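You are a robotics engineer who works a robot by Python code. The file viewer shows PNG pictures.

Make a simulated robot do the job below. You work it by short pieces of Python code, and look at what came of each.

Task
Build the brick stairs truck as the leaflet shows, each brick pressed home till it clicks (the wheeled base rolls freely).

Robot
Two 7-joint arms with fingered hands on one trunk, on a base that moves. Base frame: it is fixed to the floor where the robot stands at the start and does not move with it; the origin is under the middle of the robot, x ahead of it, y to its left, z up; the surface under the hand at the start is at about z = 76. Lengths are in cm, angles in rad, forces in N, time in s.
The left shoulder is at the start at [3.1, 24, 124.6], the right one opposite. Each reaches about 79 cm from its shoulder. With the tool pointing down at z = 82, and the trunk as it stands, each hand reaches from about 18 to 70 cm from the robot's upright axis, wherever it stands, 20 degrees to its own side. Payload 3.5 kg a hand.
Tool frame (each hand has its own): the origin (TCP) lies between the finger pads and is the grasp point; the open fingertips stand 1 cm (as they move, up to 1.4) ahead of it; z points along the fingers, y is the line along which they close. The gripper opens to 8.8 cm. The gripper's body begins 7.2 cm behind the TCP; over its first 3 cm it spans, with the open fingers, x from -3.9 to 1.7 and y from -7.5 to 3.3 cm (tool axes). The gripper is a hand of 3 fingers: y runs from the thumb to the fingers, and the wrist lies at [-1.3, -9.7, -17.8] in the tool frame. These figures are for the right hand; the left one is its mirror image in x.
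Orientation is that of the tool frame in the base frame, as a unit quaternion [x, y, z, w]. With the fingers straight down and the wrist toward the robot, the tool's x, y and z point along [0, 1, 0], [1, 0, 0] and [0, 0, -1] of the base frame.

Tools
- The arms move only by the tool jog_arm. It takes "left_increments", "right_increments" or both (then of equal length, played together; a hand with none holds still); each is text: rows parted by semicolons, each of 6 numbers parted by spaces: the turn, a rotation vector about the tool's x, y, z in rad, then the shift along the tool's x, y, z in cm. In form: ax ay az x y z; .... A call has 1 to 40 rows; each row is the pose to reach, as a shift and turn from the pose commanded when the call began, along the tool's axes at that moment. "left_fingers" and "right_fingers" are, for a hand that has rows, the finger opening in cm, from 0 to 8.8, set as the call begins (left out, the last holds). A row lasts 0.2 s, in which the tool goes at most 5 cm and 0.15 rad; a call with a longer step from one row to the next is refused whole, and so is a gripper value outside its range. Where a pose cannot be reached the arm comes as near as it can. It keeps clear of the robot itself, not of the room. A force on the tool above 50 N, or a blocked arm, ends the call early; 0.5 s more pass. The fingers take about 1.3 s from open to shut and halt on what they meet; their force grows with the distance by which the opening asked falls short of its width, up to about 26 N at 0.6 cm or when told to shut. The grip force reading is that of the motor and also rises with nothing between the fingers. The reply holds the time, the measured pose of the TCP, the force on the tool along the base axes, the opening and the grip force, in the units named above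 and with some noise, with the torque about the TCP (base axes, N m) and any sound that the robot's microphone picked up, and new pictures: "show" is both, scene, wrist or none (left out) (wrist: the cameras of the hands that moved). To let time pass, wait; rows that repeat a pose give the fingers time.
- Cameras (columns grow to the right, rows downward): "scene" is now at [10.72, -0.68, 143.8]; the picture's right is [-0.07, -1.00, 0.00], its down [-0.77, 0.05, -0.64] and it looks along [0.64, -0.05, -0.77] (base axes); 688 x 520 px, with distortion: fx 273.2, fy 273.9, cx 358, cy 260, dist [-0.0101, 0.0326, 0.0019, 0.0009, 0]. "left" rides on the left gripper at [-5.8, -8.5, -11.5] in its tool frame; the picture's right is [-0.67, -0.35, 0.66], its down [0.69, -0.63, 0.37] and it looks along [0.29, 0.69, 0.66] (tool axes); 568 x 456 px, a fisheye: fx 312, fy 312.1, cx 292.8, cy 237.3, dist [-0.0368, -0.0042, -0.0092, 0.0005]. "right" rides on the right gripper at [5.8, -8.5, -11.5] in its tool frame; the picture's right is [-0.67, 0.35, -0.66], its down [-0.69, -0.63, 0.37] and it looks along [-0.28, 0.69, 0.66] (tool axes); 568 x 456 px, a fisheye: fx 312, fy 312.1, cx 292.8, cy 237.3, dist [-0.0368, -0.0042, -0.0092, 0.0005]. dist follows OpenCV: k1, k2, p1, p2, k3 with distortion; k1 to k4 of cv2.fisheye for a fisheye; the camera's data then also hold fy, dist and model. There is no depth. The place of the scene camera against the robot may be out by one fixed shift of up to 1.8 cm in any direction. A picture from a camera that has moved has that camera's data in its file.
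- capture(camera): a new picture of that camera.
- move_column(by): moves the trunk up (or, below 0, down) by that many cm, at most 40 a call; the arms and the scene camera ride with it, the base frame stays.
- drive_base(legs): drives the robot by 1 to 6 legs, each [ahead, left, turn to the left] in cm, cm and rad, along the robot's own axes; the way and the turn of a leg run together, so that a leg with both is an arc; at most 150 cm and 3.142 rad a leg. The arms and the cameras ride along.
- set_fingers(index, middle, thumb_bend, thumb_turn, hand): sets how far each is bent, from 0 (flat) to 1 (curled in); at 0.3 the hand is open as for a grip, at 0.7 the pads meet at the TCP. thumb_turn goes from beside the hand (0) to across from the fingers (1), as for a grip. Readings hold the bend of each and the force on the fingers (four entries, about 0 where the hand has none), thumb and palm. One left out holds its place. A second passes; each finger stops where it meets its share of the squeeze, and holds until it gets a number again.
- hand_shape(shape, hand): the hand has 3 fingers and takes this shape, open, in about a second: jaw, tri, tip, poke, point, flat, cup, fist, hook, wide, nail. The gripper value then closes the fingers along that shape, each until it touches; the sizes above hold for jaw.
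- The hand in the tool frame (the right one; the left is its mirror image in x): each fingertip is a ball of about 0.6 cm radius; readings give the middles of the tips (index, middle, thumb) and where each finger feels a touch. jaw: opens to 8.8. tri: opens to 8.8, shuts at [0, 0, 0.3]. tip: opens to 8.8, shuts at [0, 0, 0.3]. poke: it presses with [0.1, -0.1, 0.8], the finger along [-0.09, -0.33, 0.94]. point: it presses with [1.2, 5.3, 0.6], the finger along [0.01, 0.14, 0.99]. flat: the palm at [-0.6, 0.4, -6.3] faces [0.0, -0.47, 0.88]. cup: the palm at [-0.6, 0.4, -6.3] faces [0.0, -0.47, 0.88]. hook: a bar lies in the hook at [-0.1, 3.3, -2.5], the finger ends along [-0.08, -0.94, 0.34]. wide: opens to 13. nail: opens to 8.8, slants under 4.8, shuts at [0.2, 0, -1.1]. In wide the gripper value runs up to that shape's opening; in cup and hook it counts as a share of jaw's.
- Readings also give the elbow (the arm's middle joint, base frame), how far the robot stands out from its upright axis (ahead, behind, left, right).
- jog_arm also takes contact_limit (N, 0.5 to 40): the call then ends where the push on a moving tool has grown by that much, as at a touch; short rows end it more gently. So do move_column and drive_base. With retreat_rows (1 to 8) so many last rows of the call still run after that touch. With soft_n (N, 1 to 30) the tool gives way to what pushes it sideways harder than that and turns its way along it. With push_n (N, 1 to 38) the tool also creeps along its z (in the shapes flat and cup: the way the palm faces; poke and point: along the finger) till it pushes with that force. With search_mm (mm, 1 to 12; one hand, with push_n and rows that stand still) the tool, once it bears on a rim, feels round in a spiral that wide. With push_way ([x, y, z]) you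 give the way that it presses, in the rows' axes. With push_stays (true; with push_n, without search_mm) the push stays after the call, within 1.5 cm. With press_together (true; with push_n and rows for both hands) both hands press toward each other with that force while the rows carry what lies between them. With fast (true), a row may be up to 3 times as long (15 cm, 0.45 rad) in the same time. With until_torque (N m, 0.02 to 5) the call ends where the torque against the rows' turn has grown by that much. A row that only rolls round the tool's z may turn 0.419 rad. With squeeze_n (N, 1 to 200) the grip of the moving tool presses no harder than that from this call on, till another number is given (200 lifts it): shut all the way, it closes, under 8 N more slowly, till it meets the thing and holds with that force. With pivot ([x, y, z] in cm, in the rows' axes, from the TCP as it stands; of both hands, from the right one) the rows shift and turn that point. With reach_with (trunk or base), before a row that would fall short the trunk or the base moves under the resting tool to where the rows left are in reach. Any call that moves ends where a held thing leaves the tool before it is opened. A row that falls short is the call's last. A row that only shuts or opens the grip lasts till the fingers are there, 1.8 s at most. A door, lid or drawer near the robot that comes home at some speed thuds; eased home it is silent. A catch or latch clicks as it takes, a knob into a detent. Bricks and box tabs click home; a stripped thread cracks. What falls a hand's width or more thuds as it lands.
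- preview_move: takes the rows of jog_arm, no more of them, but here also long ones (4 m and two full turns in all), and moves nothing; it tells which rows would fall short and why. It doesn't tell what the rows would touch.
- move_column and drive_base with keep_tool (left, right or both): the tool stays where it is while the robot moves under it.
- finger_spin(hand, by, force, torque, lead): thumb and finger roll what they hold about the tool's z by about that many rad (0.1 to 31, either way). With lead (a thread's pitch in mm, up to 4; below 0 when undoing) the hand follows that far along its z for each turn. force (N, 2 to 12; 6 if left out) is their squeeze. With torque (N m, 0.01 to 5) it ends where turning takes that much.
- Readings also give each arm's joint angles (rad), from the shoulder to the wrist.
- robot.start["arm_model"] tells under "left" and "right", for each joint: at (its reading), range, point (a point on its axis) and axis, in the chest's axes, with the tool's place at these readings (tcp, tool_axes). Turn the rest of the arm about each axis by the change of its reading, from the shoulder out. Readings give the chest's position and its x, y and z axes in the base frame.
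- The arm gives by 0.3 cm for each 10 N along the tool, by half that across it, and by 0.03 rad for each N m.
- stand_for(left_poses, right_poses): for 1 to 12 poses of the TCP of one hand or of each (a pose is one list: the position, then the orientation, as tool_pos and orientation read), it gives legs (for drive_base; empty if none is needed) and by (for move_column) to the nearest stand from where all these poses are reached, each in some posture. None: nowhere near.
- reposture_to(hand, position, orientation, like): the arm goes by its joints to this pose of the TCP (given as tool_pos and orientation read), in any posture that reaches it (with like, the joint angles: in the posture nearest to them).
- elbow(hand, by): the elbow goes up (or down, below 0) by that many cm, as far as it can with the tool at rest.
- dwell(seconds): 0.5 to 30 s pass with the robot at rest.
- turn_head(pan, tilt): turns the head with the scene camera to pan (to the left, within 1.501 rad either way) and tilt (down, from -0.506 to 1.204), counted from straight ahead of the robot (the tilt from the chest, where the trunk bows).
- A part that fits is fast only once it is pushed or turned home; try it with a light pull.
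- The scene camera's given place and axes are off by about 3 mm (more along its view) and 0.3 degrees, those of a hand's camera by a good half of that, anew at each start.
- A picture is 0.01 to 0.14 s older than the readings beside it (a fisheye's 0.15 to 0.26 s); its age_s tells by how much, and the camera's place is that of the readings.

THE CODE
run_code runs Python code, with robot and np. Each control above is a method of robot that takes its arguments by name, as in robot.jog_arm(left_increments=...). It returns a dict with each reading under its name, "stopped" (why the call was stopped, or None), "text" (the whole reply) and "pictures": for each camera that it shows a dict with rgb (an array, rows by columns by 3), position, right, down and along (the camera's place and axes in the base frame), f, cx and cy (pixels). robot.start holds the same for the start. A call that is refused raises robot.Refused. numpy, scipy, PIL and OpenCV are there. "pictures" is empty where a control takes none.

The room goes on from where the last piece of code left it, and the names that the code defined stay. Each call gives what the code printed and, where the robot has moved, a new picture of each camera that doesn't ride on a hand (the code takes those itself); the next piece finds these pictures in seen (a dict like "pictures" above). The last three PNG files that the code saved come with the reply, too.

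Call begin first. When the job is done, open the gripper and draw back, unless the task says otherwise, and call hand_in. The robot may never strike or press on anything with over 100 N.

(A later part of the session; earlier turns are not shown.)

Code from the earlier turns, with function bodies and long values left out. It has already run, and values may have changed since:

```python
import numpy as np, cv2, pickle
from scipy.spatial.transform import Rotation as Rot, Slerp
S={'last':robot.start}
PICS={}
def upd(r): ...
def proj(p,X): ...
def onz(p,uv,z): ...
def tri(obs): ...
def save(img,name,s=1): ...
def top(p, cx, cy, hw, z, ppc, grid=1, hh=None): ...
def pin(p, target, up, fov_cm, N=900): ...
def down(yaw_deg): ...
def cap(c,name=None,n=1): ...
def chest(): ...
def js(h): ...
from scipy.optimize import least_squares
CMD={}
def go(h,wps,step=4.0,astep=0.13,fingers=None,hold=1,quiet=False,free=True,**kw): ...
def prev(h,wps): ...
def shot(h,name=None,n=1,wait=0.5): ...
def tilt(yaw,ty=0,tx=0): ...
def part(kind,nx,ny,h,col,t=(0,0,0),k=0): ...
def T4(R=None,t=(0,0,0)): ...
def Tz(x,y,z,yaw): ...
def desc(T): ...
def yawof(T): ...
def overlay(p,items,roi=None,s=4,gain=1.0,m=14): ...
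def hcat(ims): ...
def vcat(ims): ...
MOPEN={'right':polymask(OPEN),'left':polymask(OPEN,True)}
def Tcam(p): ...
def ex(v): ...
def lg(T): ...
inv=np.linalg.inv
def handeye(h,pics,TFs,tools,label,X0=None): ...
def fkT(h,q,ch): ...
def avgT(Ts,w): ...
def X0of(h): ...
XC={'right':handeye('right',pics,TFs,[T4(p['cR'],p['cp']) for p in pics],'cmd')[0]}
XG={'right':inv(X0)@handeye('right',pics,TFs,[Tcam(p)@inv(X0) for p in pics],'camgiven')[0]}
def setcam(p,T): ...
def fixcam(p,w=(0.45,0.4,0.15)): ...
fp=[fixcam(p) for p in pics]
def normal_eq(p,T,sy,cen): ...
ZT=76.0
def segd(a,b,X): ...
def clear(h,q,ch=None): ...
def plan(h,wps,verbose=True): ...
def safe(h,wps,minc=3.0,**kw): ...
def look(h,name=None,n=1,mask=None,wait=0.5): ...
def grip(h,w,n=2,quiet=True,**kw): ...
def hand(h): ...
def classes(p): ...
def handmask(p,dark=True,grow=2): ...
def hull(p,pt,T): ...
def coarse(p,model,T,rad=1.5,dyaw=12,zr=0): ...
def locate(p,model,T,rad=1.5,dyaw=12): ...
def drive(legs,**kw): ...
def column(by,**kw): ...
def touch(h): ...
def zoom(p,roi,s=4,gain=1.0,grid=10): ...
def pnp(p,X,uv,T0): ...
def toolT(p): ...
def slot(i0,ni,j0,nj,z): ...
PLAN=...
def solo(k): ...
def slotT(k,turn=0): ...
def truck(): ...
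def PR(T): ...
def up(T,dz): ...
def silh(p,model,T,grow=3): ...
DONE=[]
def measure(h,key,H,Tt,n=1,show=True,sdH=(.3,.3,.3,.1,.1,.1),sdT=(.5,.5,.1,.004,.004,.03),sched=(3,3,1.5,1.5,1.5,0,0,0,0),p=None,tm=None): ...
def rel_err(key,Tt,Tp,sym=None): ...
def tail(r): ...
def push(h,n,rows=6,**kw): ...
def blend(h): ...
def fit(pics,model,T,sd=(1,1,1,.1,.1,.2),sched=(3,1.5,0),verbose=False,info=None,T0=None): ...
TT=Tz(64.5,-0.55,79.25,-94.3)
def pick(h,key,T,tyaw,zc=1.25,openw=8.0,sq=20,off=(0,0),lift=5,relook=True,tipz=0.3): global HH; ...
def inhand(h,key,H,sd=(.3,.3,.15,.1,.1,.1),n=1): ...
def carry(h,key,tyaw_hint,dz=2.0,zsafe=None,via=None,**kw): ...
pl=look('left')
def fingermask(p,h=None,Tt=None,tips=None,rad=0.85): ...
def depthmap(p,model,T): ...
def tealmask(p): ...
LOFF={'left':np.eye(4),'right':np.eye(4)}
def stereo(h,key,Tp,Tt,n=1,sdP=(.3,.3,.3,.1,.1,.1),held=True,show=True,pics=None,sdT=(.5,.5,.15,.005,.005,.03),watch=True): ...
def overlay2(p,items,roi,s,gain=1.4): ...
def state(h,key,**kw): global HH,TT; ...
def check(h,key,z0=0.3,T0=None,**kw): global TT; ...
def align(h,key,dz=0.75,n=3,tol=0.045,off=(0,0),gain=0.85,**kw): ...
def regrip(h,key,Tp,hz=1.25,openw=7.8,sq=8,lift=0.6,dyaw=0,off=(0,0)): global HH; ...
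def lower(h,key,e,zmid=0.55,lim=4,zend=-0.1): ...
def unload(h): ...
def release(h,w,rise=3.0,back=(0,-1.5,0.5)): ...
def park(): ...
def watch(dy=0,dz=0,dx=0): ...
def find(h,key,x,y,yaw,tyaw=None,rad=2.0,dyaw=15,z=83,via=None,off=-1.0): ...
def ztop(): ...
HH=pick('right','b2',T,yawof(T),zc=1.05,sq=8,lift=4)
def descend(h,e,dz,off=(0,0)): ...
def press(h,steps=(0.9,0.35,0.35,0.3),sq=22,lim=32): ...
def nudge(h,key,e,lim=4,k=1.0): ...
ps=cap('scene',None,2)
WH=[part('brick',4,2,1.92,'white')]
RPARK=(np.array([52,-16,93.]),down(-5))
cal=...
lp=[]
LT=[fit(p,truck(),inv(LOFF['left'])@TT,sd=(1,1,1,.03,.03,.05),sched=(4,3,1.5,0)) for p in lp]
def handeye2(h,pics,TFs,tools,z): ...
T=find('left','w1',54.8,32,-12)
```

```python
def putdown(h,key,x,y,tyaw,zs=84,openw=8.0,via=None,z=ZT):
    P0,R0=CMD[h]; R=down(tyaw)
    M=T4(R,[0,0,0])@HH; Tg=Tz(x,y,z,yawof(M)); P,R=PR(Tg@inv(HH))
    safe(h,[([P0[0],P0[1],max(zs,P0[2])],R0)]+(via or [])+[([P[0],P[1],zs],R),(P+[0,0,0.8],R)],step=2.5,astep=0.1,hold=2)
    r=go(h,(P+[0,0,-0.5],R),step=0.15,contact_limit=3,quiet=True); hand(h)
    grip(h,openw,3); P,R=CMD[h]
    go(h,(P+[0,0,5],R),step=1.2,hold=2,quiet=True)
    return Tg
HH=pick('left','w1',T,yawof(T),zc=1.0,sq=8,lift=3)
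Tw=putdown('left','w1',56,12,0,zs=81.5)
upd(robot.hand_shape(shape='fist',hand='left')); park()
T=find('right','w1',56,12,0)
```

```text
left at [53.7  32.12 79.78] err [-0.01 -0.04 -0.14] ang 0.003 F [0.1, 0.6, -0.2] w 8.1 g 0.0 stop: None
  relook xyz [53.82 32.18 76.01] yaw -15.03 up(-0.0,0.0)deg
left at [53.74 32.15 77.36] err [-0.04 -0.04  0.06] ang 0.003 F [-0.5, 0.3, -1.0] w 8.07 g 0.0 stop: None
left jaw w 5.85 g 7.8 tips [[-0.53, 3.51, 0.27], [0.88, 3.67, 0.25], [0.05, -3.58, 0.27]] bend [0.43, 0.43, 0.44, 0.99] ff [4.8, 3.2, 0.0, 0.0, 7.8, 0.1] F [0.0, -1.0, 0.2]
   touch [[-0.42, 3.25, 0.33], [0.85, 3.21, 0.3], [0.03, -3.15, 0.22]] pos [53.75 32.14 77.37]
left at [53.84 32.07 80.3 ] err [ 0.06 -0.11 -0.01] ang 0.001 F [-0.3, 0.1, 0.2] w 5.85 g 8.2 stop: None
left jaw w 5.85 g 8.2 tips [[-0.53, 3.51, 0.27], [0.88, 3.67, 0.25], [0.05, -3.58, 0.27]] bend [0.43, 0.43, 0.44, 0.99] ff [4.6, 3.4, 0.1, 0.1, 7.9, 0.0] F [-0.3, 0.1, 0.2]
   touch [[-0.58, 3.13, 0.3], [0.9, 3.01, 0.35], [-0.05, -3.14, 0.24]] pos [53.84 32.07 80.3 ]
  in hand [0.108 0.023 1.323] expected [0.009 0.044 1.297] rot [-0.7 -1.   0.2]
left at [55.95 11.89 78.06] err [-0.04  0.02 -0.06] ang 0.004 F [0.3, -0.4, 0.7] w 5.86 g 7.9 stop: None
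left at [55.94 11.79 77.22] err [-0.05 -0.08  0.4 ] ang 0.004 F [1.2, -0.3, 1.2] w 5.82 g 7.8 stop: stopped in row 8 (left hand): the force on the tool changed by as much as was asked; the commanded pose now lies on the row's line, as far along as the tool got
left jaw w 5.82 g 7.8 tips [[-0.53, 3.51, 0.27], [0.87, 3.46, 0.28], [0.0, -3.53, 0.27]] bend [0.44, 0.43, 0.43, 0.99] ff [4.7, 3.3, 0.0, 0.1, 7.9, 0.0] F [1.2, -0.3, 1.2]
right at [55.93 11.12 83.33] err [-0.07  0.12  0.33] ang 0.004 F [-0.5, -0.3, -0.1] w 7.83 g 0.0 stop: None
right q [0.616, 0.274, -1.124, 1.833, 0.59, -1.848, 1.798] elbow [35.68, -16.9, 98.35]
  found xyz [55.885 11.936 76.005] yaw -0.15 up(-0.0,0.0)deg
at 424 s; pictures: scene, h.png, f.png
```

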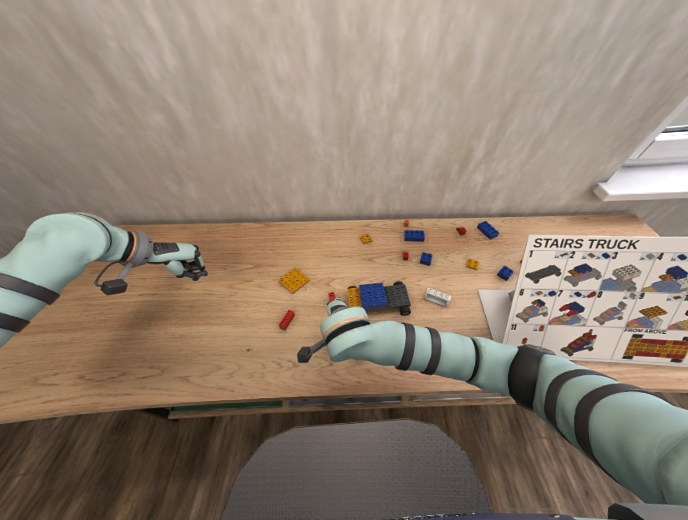

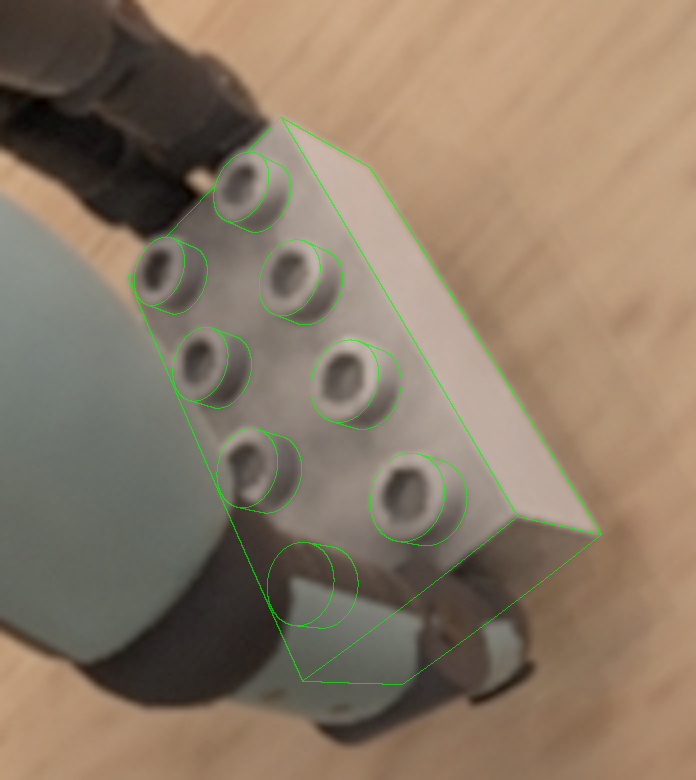

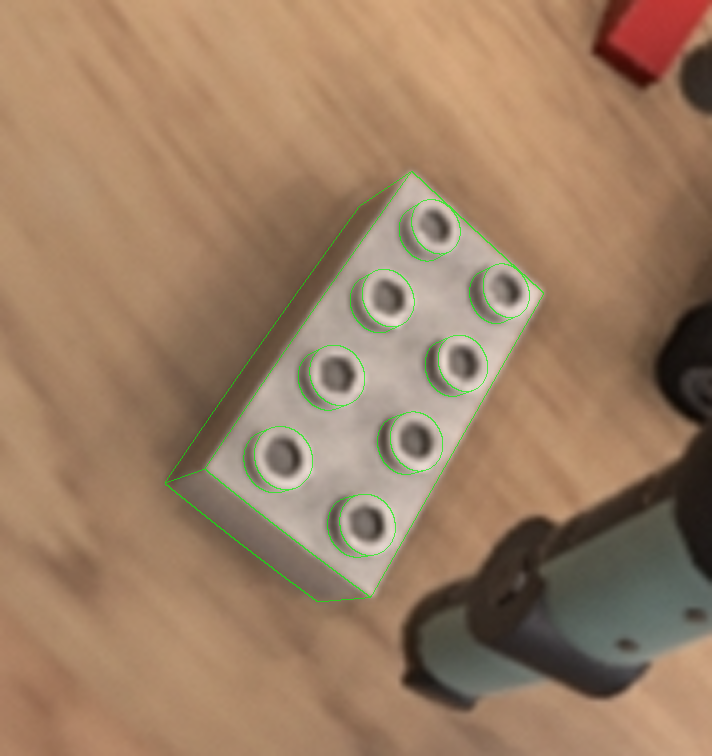

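```python
def seated(e,a,tl): return e[2]<0.375 and np.abs(e[:2]).max()<0.07 and abs(a)<1.2 and np.abs(tl).max()<2.0
def seat(h,key,high=None,off=(0,0),n=3):
    off=np.array(off,float)
    if high:
        e=align(h,key,dz=high,off=off*0.3,n=1,tol=0.12)
        descend(h,e,0.85,off*0.18)
    e=align(h,key,dz=0.8,off=off*0.09,n=2,tol=0.07)
    e,a,tl,*_=lower(h,key,e)
    for i in range(n):
        if seated(e,a,tl): break
        if abs(a)>1.0 and PLAN[key]['kind']!='round' or np.abs(tl).max()>2.5:
            P,R=CMD[h]; go(h,(P+[0,0,0.4],R),step=0.2,quiet=True)
            e=align(h,key,dz=0.7,off=off*0.05,n=2,tol=0.07); e,a,tl,*_=lower(h,key,e)
        else: e,a,tl,*_=nudge(h,key,e)
    return seated(e,a,tl)
HH=pick('right','w1',T,yawof(T),zc=1.0,sq=8,lift=4)
carry('right','w1',-5,dz=2.8)
watch(dy=-3)
ok=seat('right','w1',high=2.6,off=(1,0)); print(ok)
if ok: print(press('right'))
```

```text
right at [55.91 12.24 79.94] err [0.03 0.3  0.02] ang 0.004 F [0.5, 0.3, -0.3] w 7.83 g 0.2 stop: None
  relook xyz [55.931 11.879 76.005] yaw -0.23 up(-0.0,0.0)deg
right at [56.03 12.   77.36] err [0.02 0.26 0.06] ang 0.006 F [0.9, -0.1, -0.4] w 7.83 g 0.0 stop: None
right jaw w 5.74 g 8.5 tips [[0.57, 3.62, 0.29], [-0.85, 3.64, 0.31], [0.04, -3.59, 0.24]] bend [0.43, 0.42, 0.45, 0.99] ff [5.6, 2.9, 0.0, 0.1, 8.4, 0.0] F [-0.8, 0.0, 0.5]
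   touch [[0.56, 3.16, 0.25], [-0.94, 3.19, 0.34], [-0.03, -3.19, 0.12]] pos [56.03 12.   77.37]
right at [55.82 11.76 81.42] err [-0.19 -0.02  0.11] ang 0.006 F [-0.1, -0.5, -0.1] w 5.74 g 7.6 stop: None
right jaw w 5.74 g 7.6 tips [[0.57, 3.62, 0.29], [-0.85, 3.64, 0.31], [0.04, -3.59, 0.24]] bend [0.43, 0.42, 0.45, 0.99] ff [5.6, 2.9, 0.1, 0.0, 8.4, 0.0] F [-0.1, -0.5, -0.1]
   touch [[0.49, 3.14, 0.28], [-0.88, 3.16, 0.28], [-0.04, -3.18, 0.24]] pos [55.82 11.76 81.42]
  in hand [0.032 0.014 1.315] expected [ 0.095 -0.081  1.305] rot [ 0.   0.5 -0.6]
right at [64.29 -3.88 83.54] err [-0.08  0.06  0.17] ang 0.002 F [-0.1, -1.4, 0.1] w 5.93 g 8.1 stop: None
right jaw w 5.93 g 8.1 tips [[0.57, 3.58, 0.43], [-0.85, 3.64, 0.31], [0.07, -3.65, 0.17]] bend [0.43, 0.43, 0.44, 0.99] ff [5.5, 2.6, 0.0, 0.1, 8.3, 0.0] F [-0.1, -1.4, 0.1]
  now [-0.091 -0.071  2.822] yaw -0.48 tilt [-0.8 -0.3] | H [0.04 0.04 1.42] | truck [64.63 -0.78 79.19] -93.8 reg [-0.06 -0.05  0.17] F [0.16, 0.14, 0.09]
  now [ 0.314 -0.005  2.658] yaw 0.24 tilt [-0.3  0.7] | H [0.02 0.02 1.39] | truck [64.59 -0.76 79.15] -93.9 reg [ 0.03 -0.02  0.03] F [-0.22, -0.35, -0.11]
  now [0.208 0.03  0.781] yaw 0.27 tilt [-0.9  0.8] | H [0.   0.01 1.36] | truck [64.57 -0.75 79.26] -93.9 reg [ 0.03 -0.01 -0.12] F [0.06, -0.29, 0.11]
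  now [0.037 0.055 0.834] yaw -0.32 tilt [0.2 0.3] | H [0.02 0.   1.36] | truck [64.53 -0.79 79.22] -93.7 reg [0.04 0.03 0.03] F [-0.02, 0.09, -0.06]
right at [64.37 -4.09 80.92] err [ 0.07 -0.01  0.47] ang 0.006 F [-0.2, 0.0, 0.0] w 5.87 g 7.9 stop: stopped in row 10 (right hand): the force on the tool changed by as much as was asked; the commanded pose now lies on the row's line, as far along as the tool got
  now [ 0.013 -0.003  0.353] yaw -0.06 tilt [-0.3  0.3] | H [0.   0.   1.33] | truck [64.6  -0.75 79.26] -94.0 reg [-0.11 -0.03 -0.04] F [0.16, -0.04, 0.26]
True
  press 0.9 z 80.69 F [-1.1, 0.0, 16.9] w 5.52 None None
  press 0.35 z 80.64 F [-3.4, 0.2, 20.4] w 5.44 None None
  press 0.35 z 80.24 F [-3.0, 0.7, 23.4] w 5.44 None None
  press 0.3 z 79.96 F [-2.8, 0.2, 22.4] w 5.43 click None
click
at 450 s; pictures: scene, h.png, m.png
```

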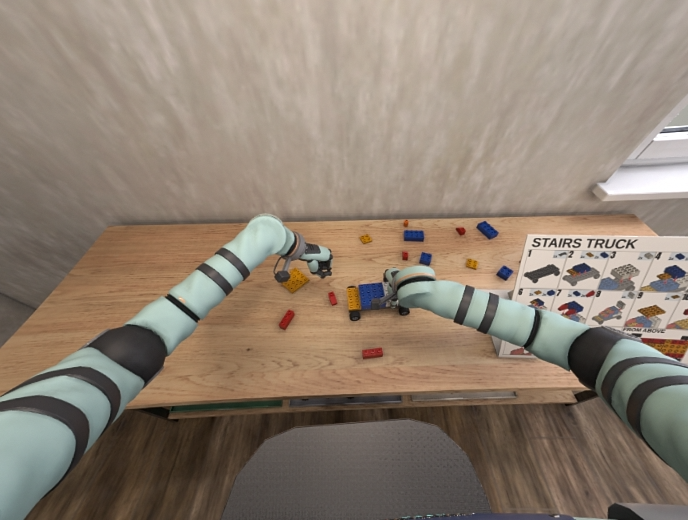

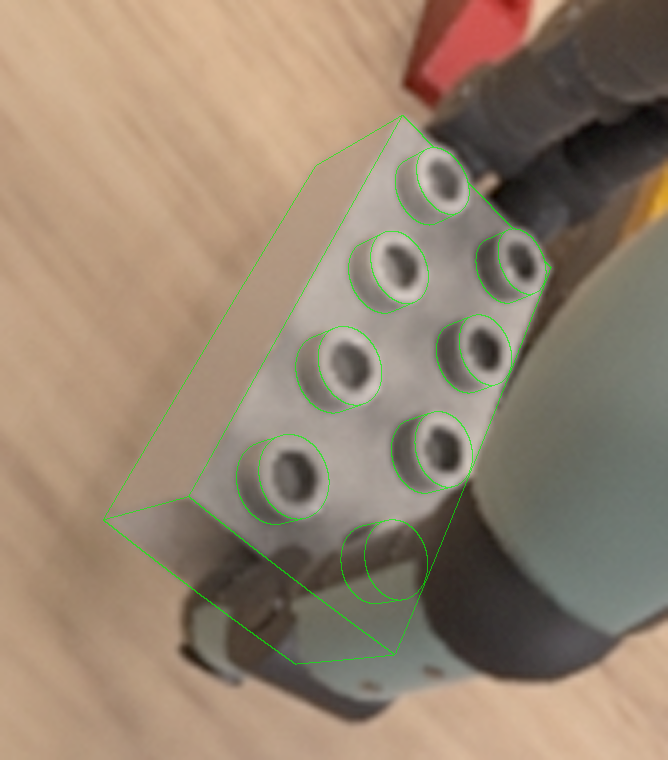

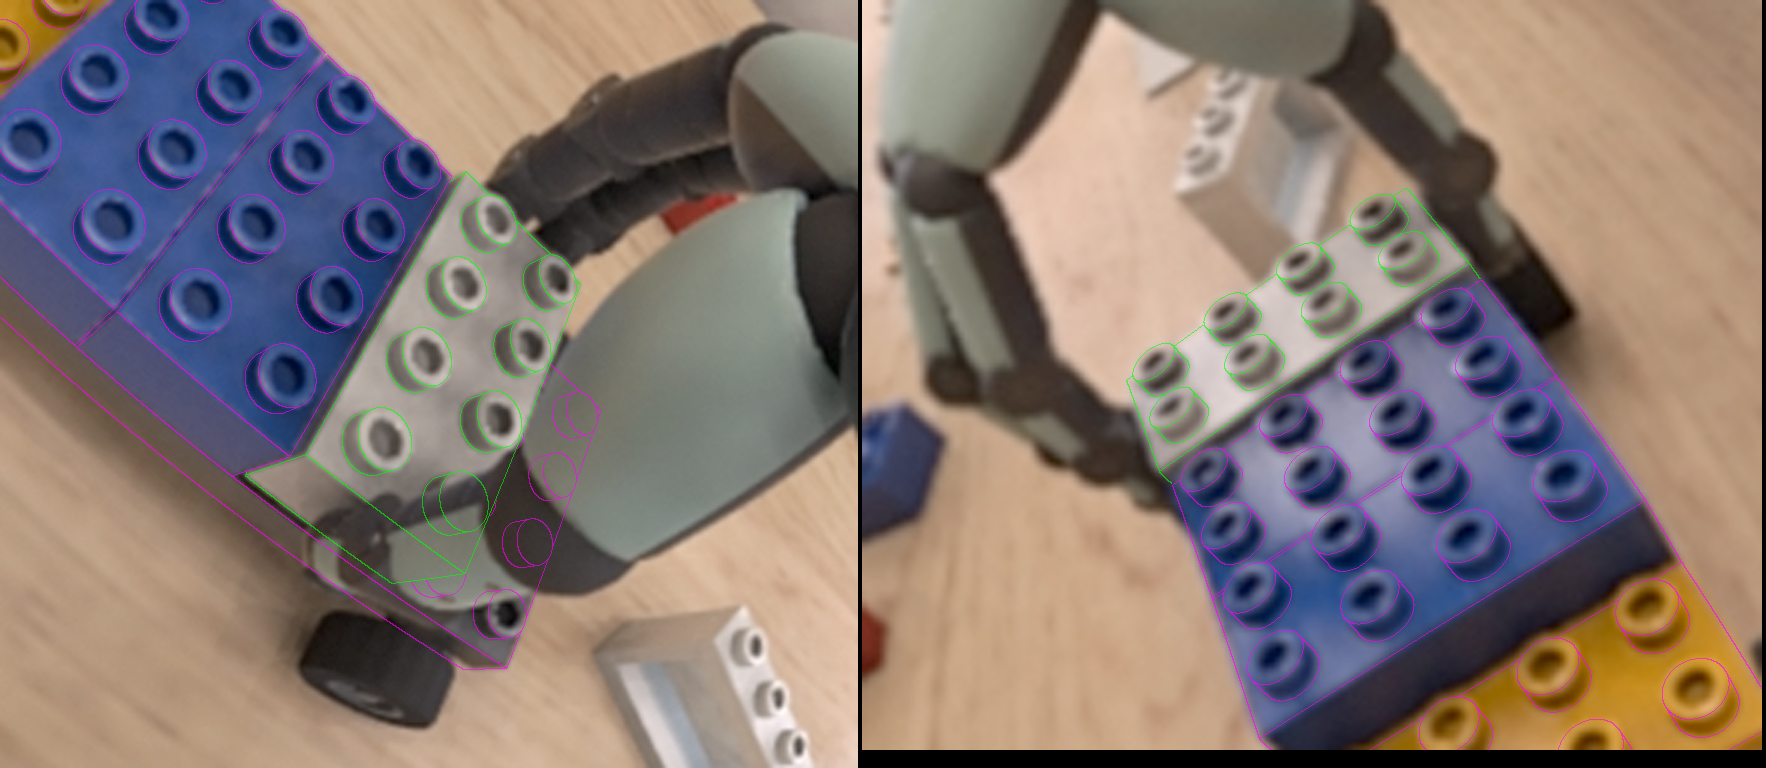

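```python
release('right',8.0,rise=3.3)
Tp=check('right','w1',z0=0.05); DONE.append('w1')
park()
W=[([66,-6,92],down(-20)),([78,-20,92],down(-85))]
plan('right',W); print(prev('right',W))
```

```text
check w1 [ 0.008 -0.     0.015] yaw 0.02 tilt [-0.3  0. ] | truck xyz [64.475 -0.711 79.161] yaw -94.14 up(-0.2,0.1)deg reg [ 0.1  -0.01  0.09]
  plan clear(leaf,table,wall) [ 8.5 18.7 10.7] end q [ 1.17  0.29 -0.57  0.64  0.82 -2.02  2.38] e 0.01 marg 0.60
every row is in reach
right fingertips at the last pose, as now bent (base frame): [[79.0, -24.5, 91.8], [77.6, -24.7, 91.8], [77.7, -15.3, 91.9]]
at 459 s; pictures: scene, m.png
```

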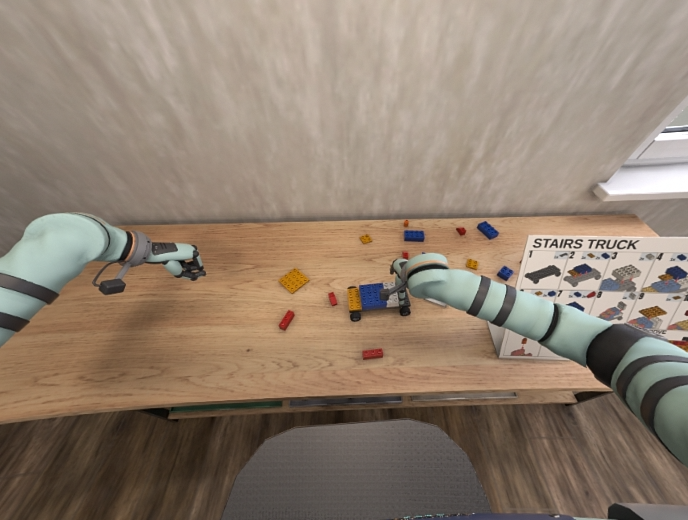

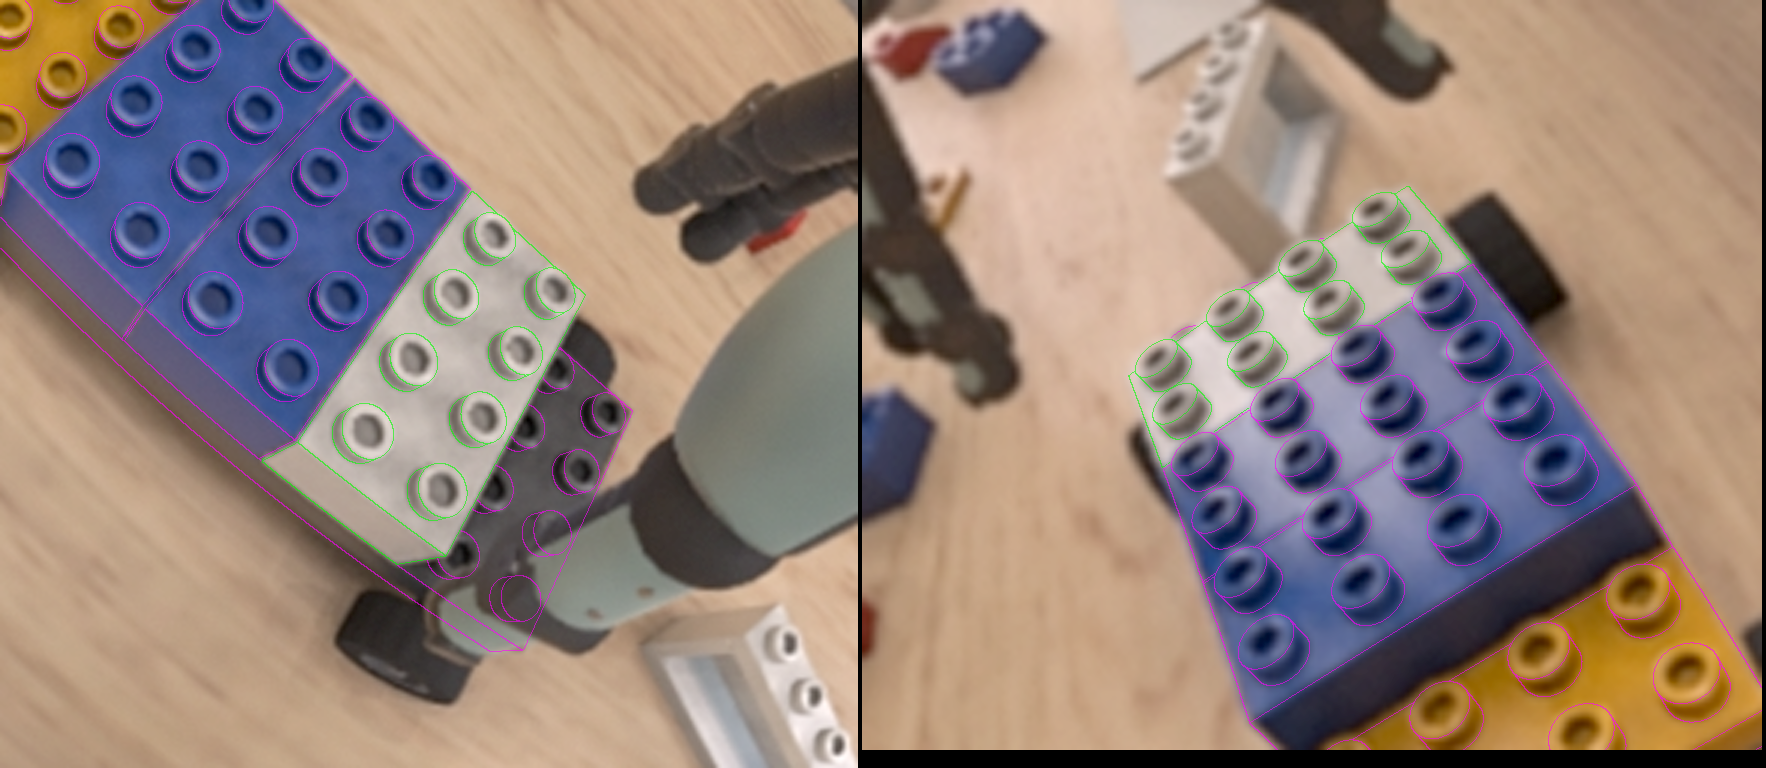

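```python
safe('right',[(CMD['right'][0]+[0,0,4],None)]+W,step=3,hold=2); js('right')
p=look('right','bk1',2); save(p,'a',2)
save(top(p,72,-48,30,76,22,5,22),'b')
for q_,nm in (([0.707,0.707,0,0],'yaw0'),(list(down(-90).as_quat()),'yaw-90')):
    for side in ('left','right'):
        print(nm,side,robot.stand_for(**{side+'_poses':[[66.5,-57,77.5]+[float(x) for x in q_]]})['text'].replace('\n',' '))
```

```text
right at [ 78.3  -20.06  92.26] err [ 0.3  -0.06  0.26] ang 0.007 F [0.1, -0.4, -0.8] w 7.86 g 0.0 stop: None
right q [1.162, 0.314, -0.6, 0.672, 0.862, -2.042, 2.395] elbow [47.3, -15.93, 112.59]
yaw0 left legs: [[7.5, -52.5, 0.0]] by: -20.0
yaw0 right legs: [[7.5, -7.5, 0.0]] by: -20.0
yaw-90 left legs: [[7.5, -52.5, 0.0]] by: -20.0
yaw-90 right legs: [[7.5, 0.0, 0.0]] by: -20.0
at 464 s; pictures: scene, a.png, b.png
```

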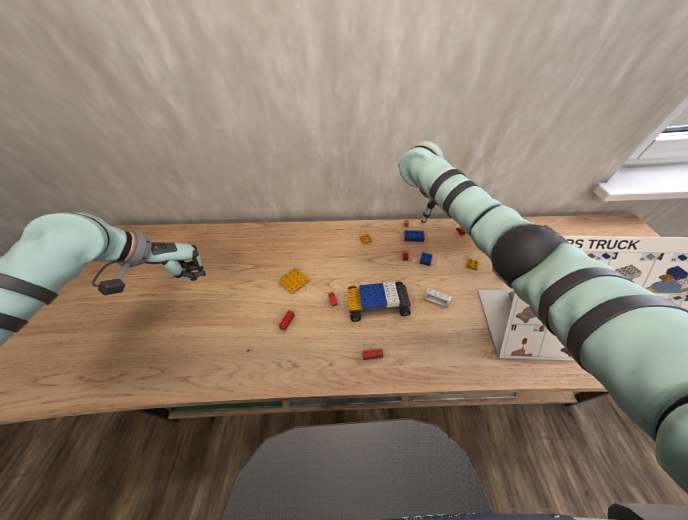

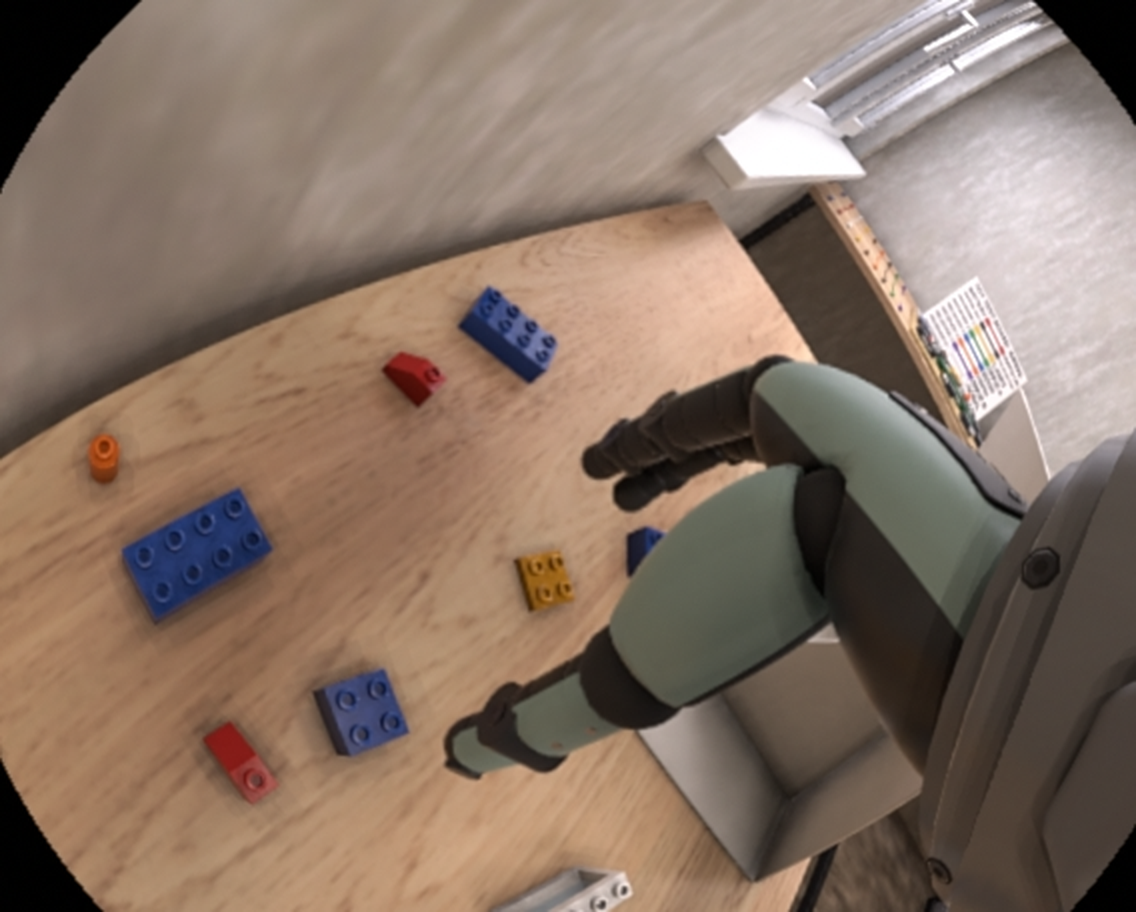

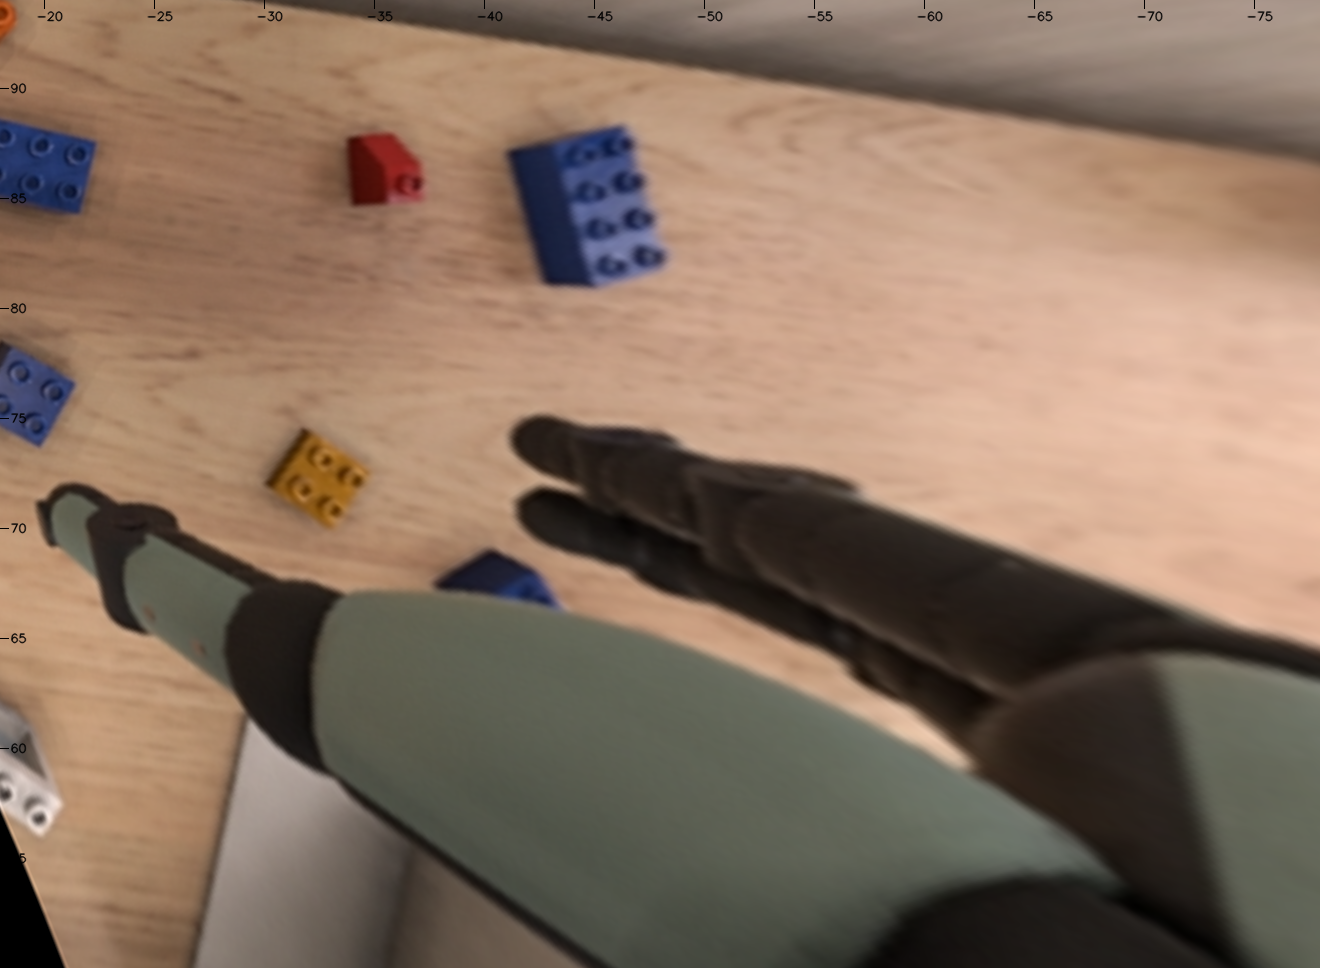

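```python
LOC={}
for nm,key,pic,g,rad,dy in [('white_b','w2',fp[6],(66.5,-56,0),3,90),('b22_b','q1',PICS['r2'],(66.3,-40,30),2,45),('sl_d','s1',PICS['r2'],(69.7,-48.5,180),2,40),
   ('y22_b','p1',PICS['bk1'],(72.3,-32.3,-35),1,20),('blue_d','b3',PICS['bk1'],(84.6,-43.3,14),1,10),('sl_c','s1',PICS['bk1'],(86.2,-34.6,180),1,15),('blue_c','b3',PICS['bk1'],(86.6,-18.3,77),1,10),
   ('b22_a','q1',PICS['bk1'],(76.5,-19,-33),1,20),('sl_b','s1',PICS['bk1'],(79.3,-13.1,170),1,20),('orange','or',PICS['bk1'],(92.5,-17.5,0),1.5,0)]:
    if 'cp' not in pic: pic=setcam(pic,Tcam(pic)@XG['right'])
    LOC[nm]=(locate(pic,solo(key),Tz(g[0],g[1],ZT,g[2]),rad,dy),key,pic); print(nm,desc(LOC[nm][0]))
ims=[overlay(v[2],[(solo(v[1]),v[0])],s=4,m=12) for v in LOC.values()]
save(vcat([hcat(ims[:5]),hcat(ims[5:])]),'a')
safe('right',[([66,-8,96],down(-20))],step=4)
W=[([66,52,100],down(-90)),([64,56,100],tilt(-120,-25))]
plan('left',W); safe('left',W,step=4); js('left')
pl=look('left','body'); save(pl,'b',2)
```

```text
white_b xyz [ 67.022 -60.334  75.999] yaw 36.89 up(0.0,0.0)deg
b22_b xyz [ 67.208 -39.601  76.   ] yaw -4.26 up(0.0,-0.0)deg
sl_d xyz [ 70.298 -48.569  76.   ] yaw 121.54 up(0.0,-0.0)deg
y22_b xyz [ 72.41  -32.111  76.   ] yaw -34.86 up(-0.0,0.0)deg
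blue_d xyz [ 84.549 -43.305  76.   ] yaw 15.54 up(0.0,0.0)deg
sl_c xyz [ 86.26  -34.58   75.999] yaw -176.14 up(0.0,0.0)deg
blue_c xyz [ 86.477 -18.117  76.001] yaw 76.92 up(-0.0,-0.0)deg
b22_a xyz [ 76.444 -18.581  76.001] yaw -29.21 up(0.0,0.0)deg
sl_b xyz [ 79.247 -12.917  76.   ] yaw 164.45 up(-0.0,0.0)deg
orange xyz [ 92.541 -17.407  76.001] yaw -0.00 up(0.0,-0.0)deg
right at [66.02 -7.77 95.81] err [ 0.02  0.23 -0.19] ang 0.007 F [1.1, -0.2, 0.1] w 7.86 g 0.1 stop: None
  plan clear(leaf,table,wall) [64.1 25.4 27.2] end q [ 1.66  1.2  -2.2   0.59  2.86 -2.86 -0.87] e 42.14 marg 0.00
Traceback (most recent call last):
  File "code80", line 12, in <module>
    plan('left',W); safe('left',W,step=4); js('left')
                    ~~~~^^^^^^^^^^^^^^^^^
RuntimeError: PREVIEW: left hand would fall short: row 2 (row 2: joint 5 at its end (1 is at the shoulder); short by 2.6 cm and 0.401 rad; the last pose is in reach with the trunk moved by -5.0 cm; with reach_with the robot looks for a place from which the rows are in reach)
left fingertips at the last pose, as now bent (base frame): [[64.7, 58.1, 104.3], [65.9, 57.6, 104.2], [62.1, 56.0, 102.3]]
at 467 s; pictures: scene, a.png
```

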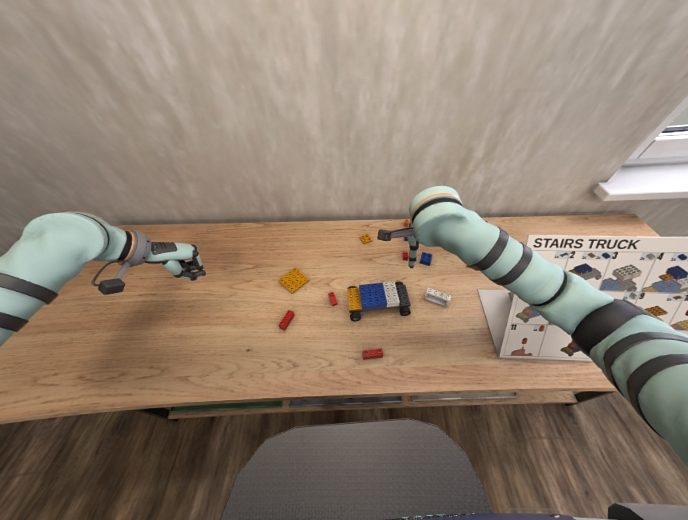

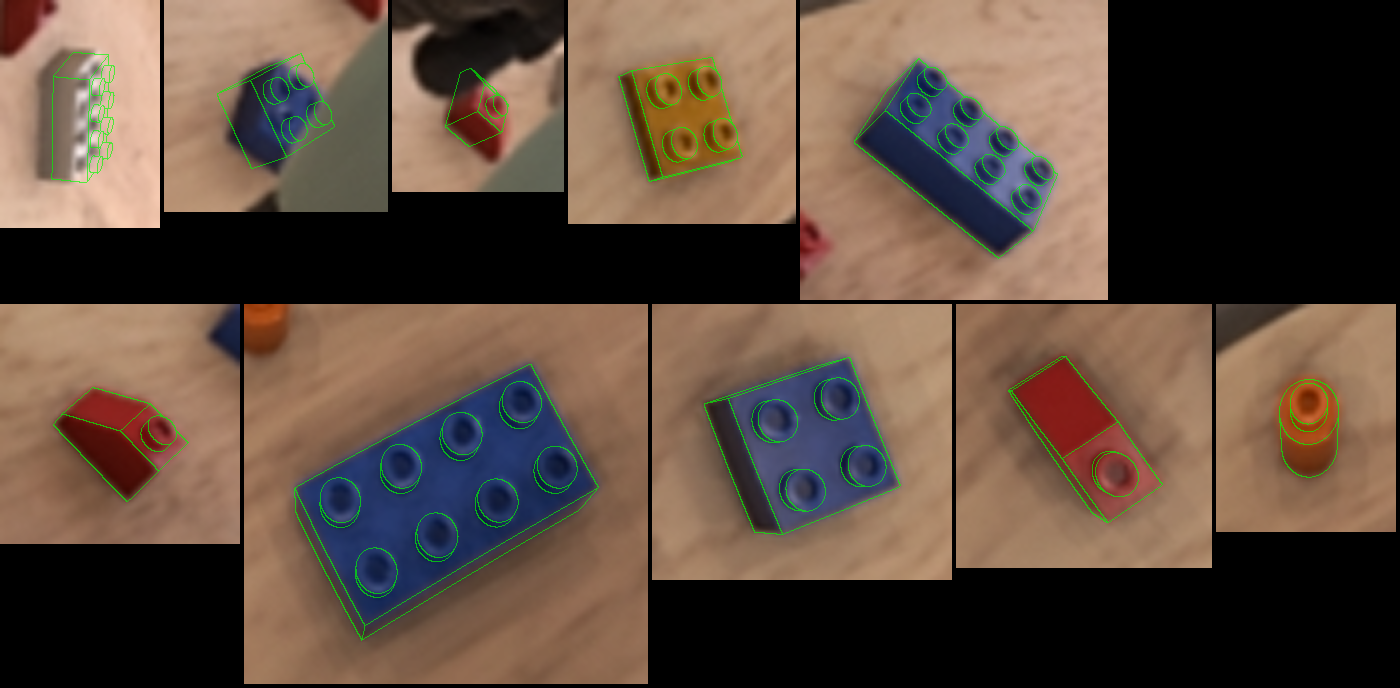

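```python
for cand in [([58,55,98],tilt(-115,-10)),([55,55,95],tilt(-110)),([58,50,95],tilt(-100))]:
    t=prev('left',[([66,50,96],down(-85)),cand]); print(t[:120])
    if t.startswith('every'): break
safe('left',[([66,50,96],down(-85)),cand],step=4); js('left')
pl=look('left','body'); 
im=pin(pl,[25,13,75],[0,0,1],110,900); save(im,'b')
```

```text
left hand would fall short: row 2 (row 2: joint 5 at its end (1 is at the shoulder); short by 1.3 cm and 0.07 rad; anoth
every row is in reach
left fingertips at the last pose, as now bent (base frame): [[54.6, 55.3, 99.9], [55.9, 55.0, 99.9
left at [55.13 54.82 95.02] err [ 0.13 -0.18  0.02] ang 0.005 F [0.1, 0.1, 0.3] w 8.07 g 0.2 stop: None
left q [0.058, 1.318, -0.045, 1.583, 2.623, -2.018, -1.082] elbow [30.65, 65.41, 115.07]
at 469 s; pictures: scene, b.png
```

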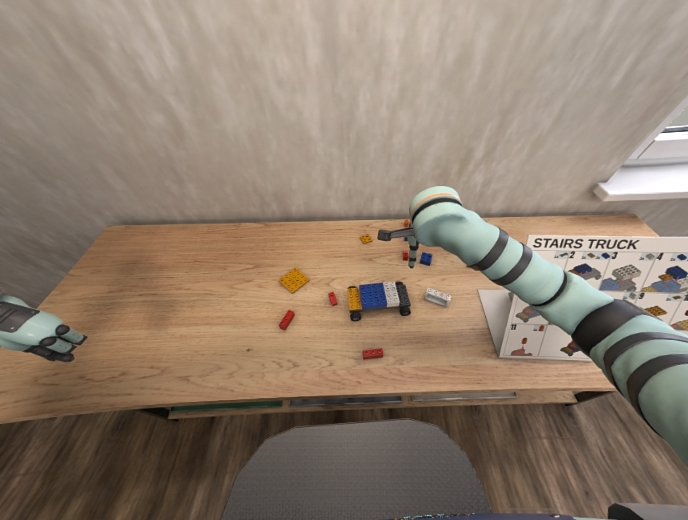

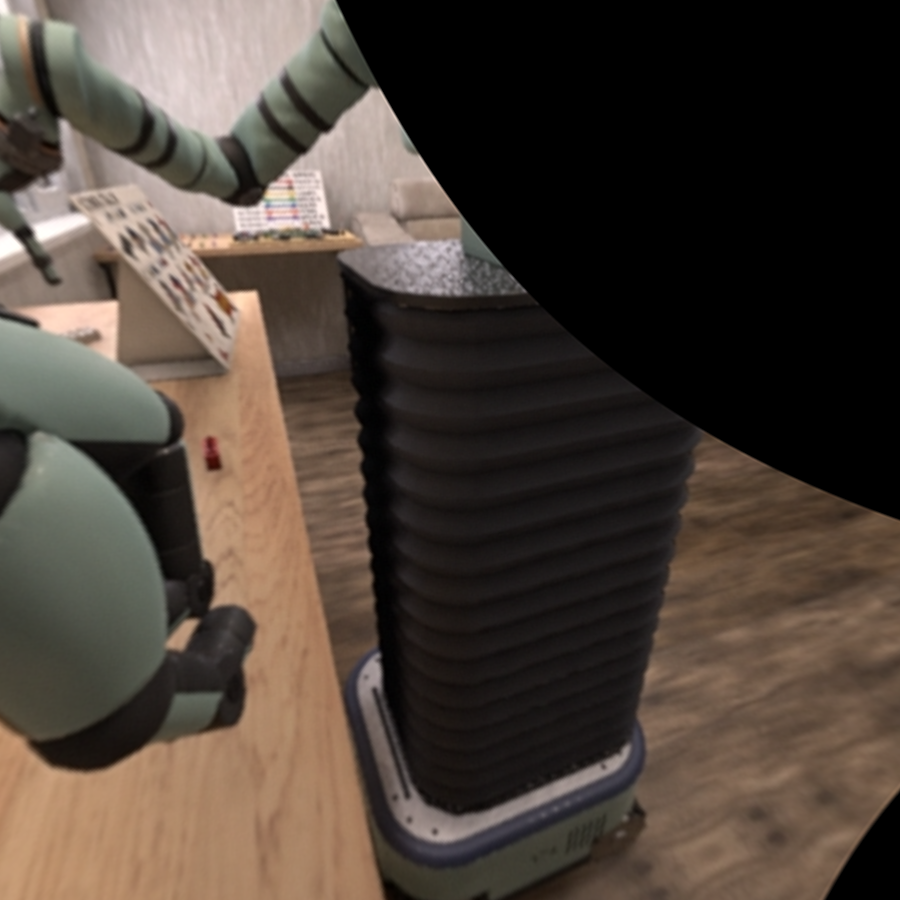

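```python
ps=cap('scene','s3',2)
# corner of the column's top plate, front left
def pinray(p,target,upv,fov,N,ij):
    t=np.asarray(target,float); a=t-p['position']; a/=np.linalg.norm(a); r=np.cross(a,upv); r/=np.linalg.norm(r); d=np.cross(a,r)
    X=t+r*(ij[0]/N-.5)*fov+d*(ij[1]/N-.5)*fov; return proj(p,X)[0]
for z in (84,88,92,96):
    print(z,'scene',onz(ps,[[290,428],[400,420],[445,432]],z)[:,:2].round(1).tolist(),'left',onz(pl,[pinray(pl,[25,13,75],[0,0,1],110,900,ij) for ij in ((340,258),(385,290),(450,297))],z)[:,:2].round(1).tolist())
print('base',onz(pl,[pinray(pl,[25,13,75],[0,0,1],110,900,ij) for ij in ((345,690),(385,830),(440,862),(640,765))],25)[:,:2].round(1).tolist())
print('shelf',tri([(PICS['s1'],(172,360)),(ps,(172,417))]), tri([(PICS['s1'],(541,389)),(ps,(567,403))]))
safe('right',[([72,6,96],down(-20))],step=4)
TR=[]
def trunkrec():
    r=S['last']; b=np.array(r['robot x, y, heading']); c,A=chest(); Rz=Rot.from_euler('z',b[2]).as_matrix()
    TR.append((Rz.T@(c-[b[0],b[1],0]),np.arcsin(-A[2,0]))); print(TR[-1],clear('right',r['right_joint angles']).round(1),r['stands out'])
trunkrec()
for by in (-8,-7,-6):
    r=column(by,keep_tool='both'); trunkrec()
    if r['stopped'] or clear('right',r['right_joint angles'])[:2].min()<7: break
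pl=look('left','body2'); save(pin(pl,[25,13,75],[0,0,1],110,800),'b')
```

```text
84 scene [[39.1, 21.8], [36.6, 1.8], [33.3, -5.6]] left [[8.5, -76.8], [13.0, -35.7], [4.8, -24.5]]
88 scene [[38.4, 21.1], [36.1, 2.5], [33.0, -4.5]] left [[16.4, -51.6], [20.1, -17.8], [13.4, -8.6]]
92 scene [[37.8, 20.4], [35.6, 3.1], [32.8, -3.3]] left [[24.3, -26.3], [27.2, 0.1], [21.9, 7.3]]
96 scene [[37.1, 19.7], [35.1, 3.8], [32.5, -2.1]] left [[32.2, -1.1], [34.3, 18.0], [30.5, 23.2]]
base [[38.8, 0.1], [41.1, 24.1], [36.2, 31.1], [3.5, 34.1]]
shelf (array([63.816, 82.478, 13.485]), [array([ 2.9, -1.4]), array([-3.3,  2.4])]) (array([ 40.194, -87.641,   6.117]), [array([-2.3,  1.7]), array([ 2.2, -2. ])])
right at [71.6   6.12 95.86] err [-0.4   0.12 -0.14] ang 0.007 F [0.3, -0.9, 0.2] w 7.86 g 0.1 stop: None
(array([ -1.073,   0.119, 122.92 ]), np.float64(0.06374315799349367)) [15.2 24.7 21.3] [60.1, 25.6, 61.3, 31.1]
column None [19.63, 13.18, 114.75] [-22.5, 23.0]
(array([  1.278,   0.017, 114.75 ]), np.float64(0.1427846752298073)) [11.5 17.  21.2] [60.2, 25.6, 61.3, 30.3]
column None [19.87, 13.24, 114.17] [-22.0, 23.4]
(array([  1.51 ,   0.096, 114.17 ]), np.float64(0.15016370779164645)) [11.5 16.4 21.2] [60.1, 25.6, 61.4, 30.2]
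column None [19.87, 13.2, 114.28] [-21.8, 23.6]
(array([  1.515,   0.056, 114.28 ]), np.float64(0.14996143458953182)) [11.4 16.5 21.2] [60.2, 25.6, 61.4, 30.2]
at 475 s; pictures: scene, b.png
```

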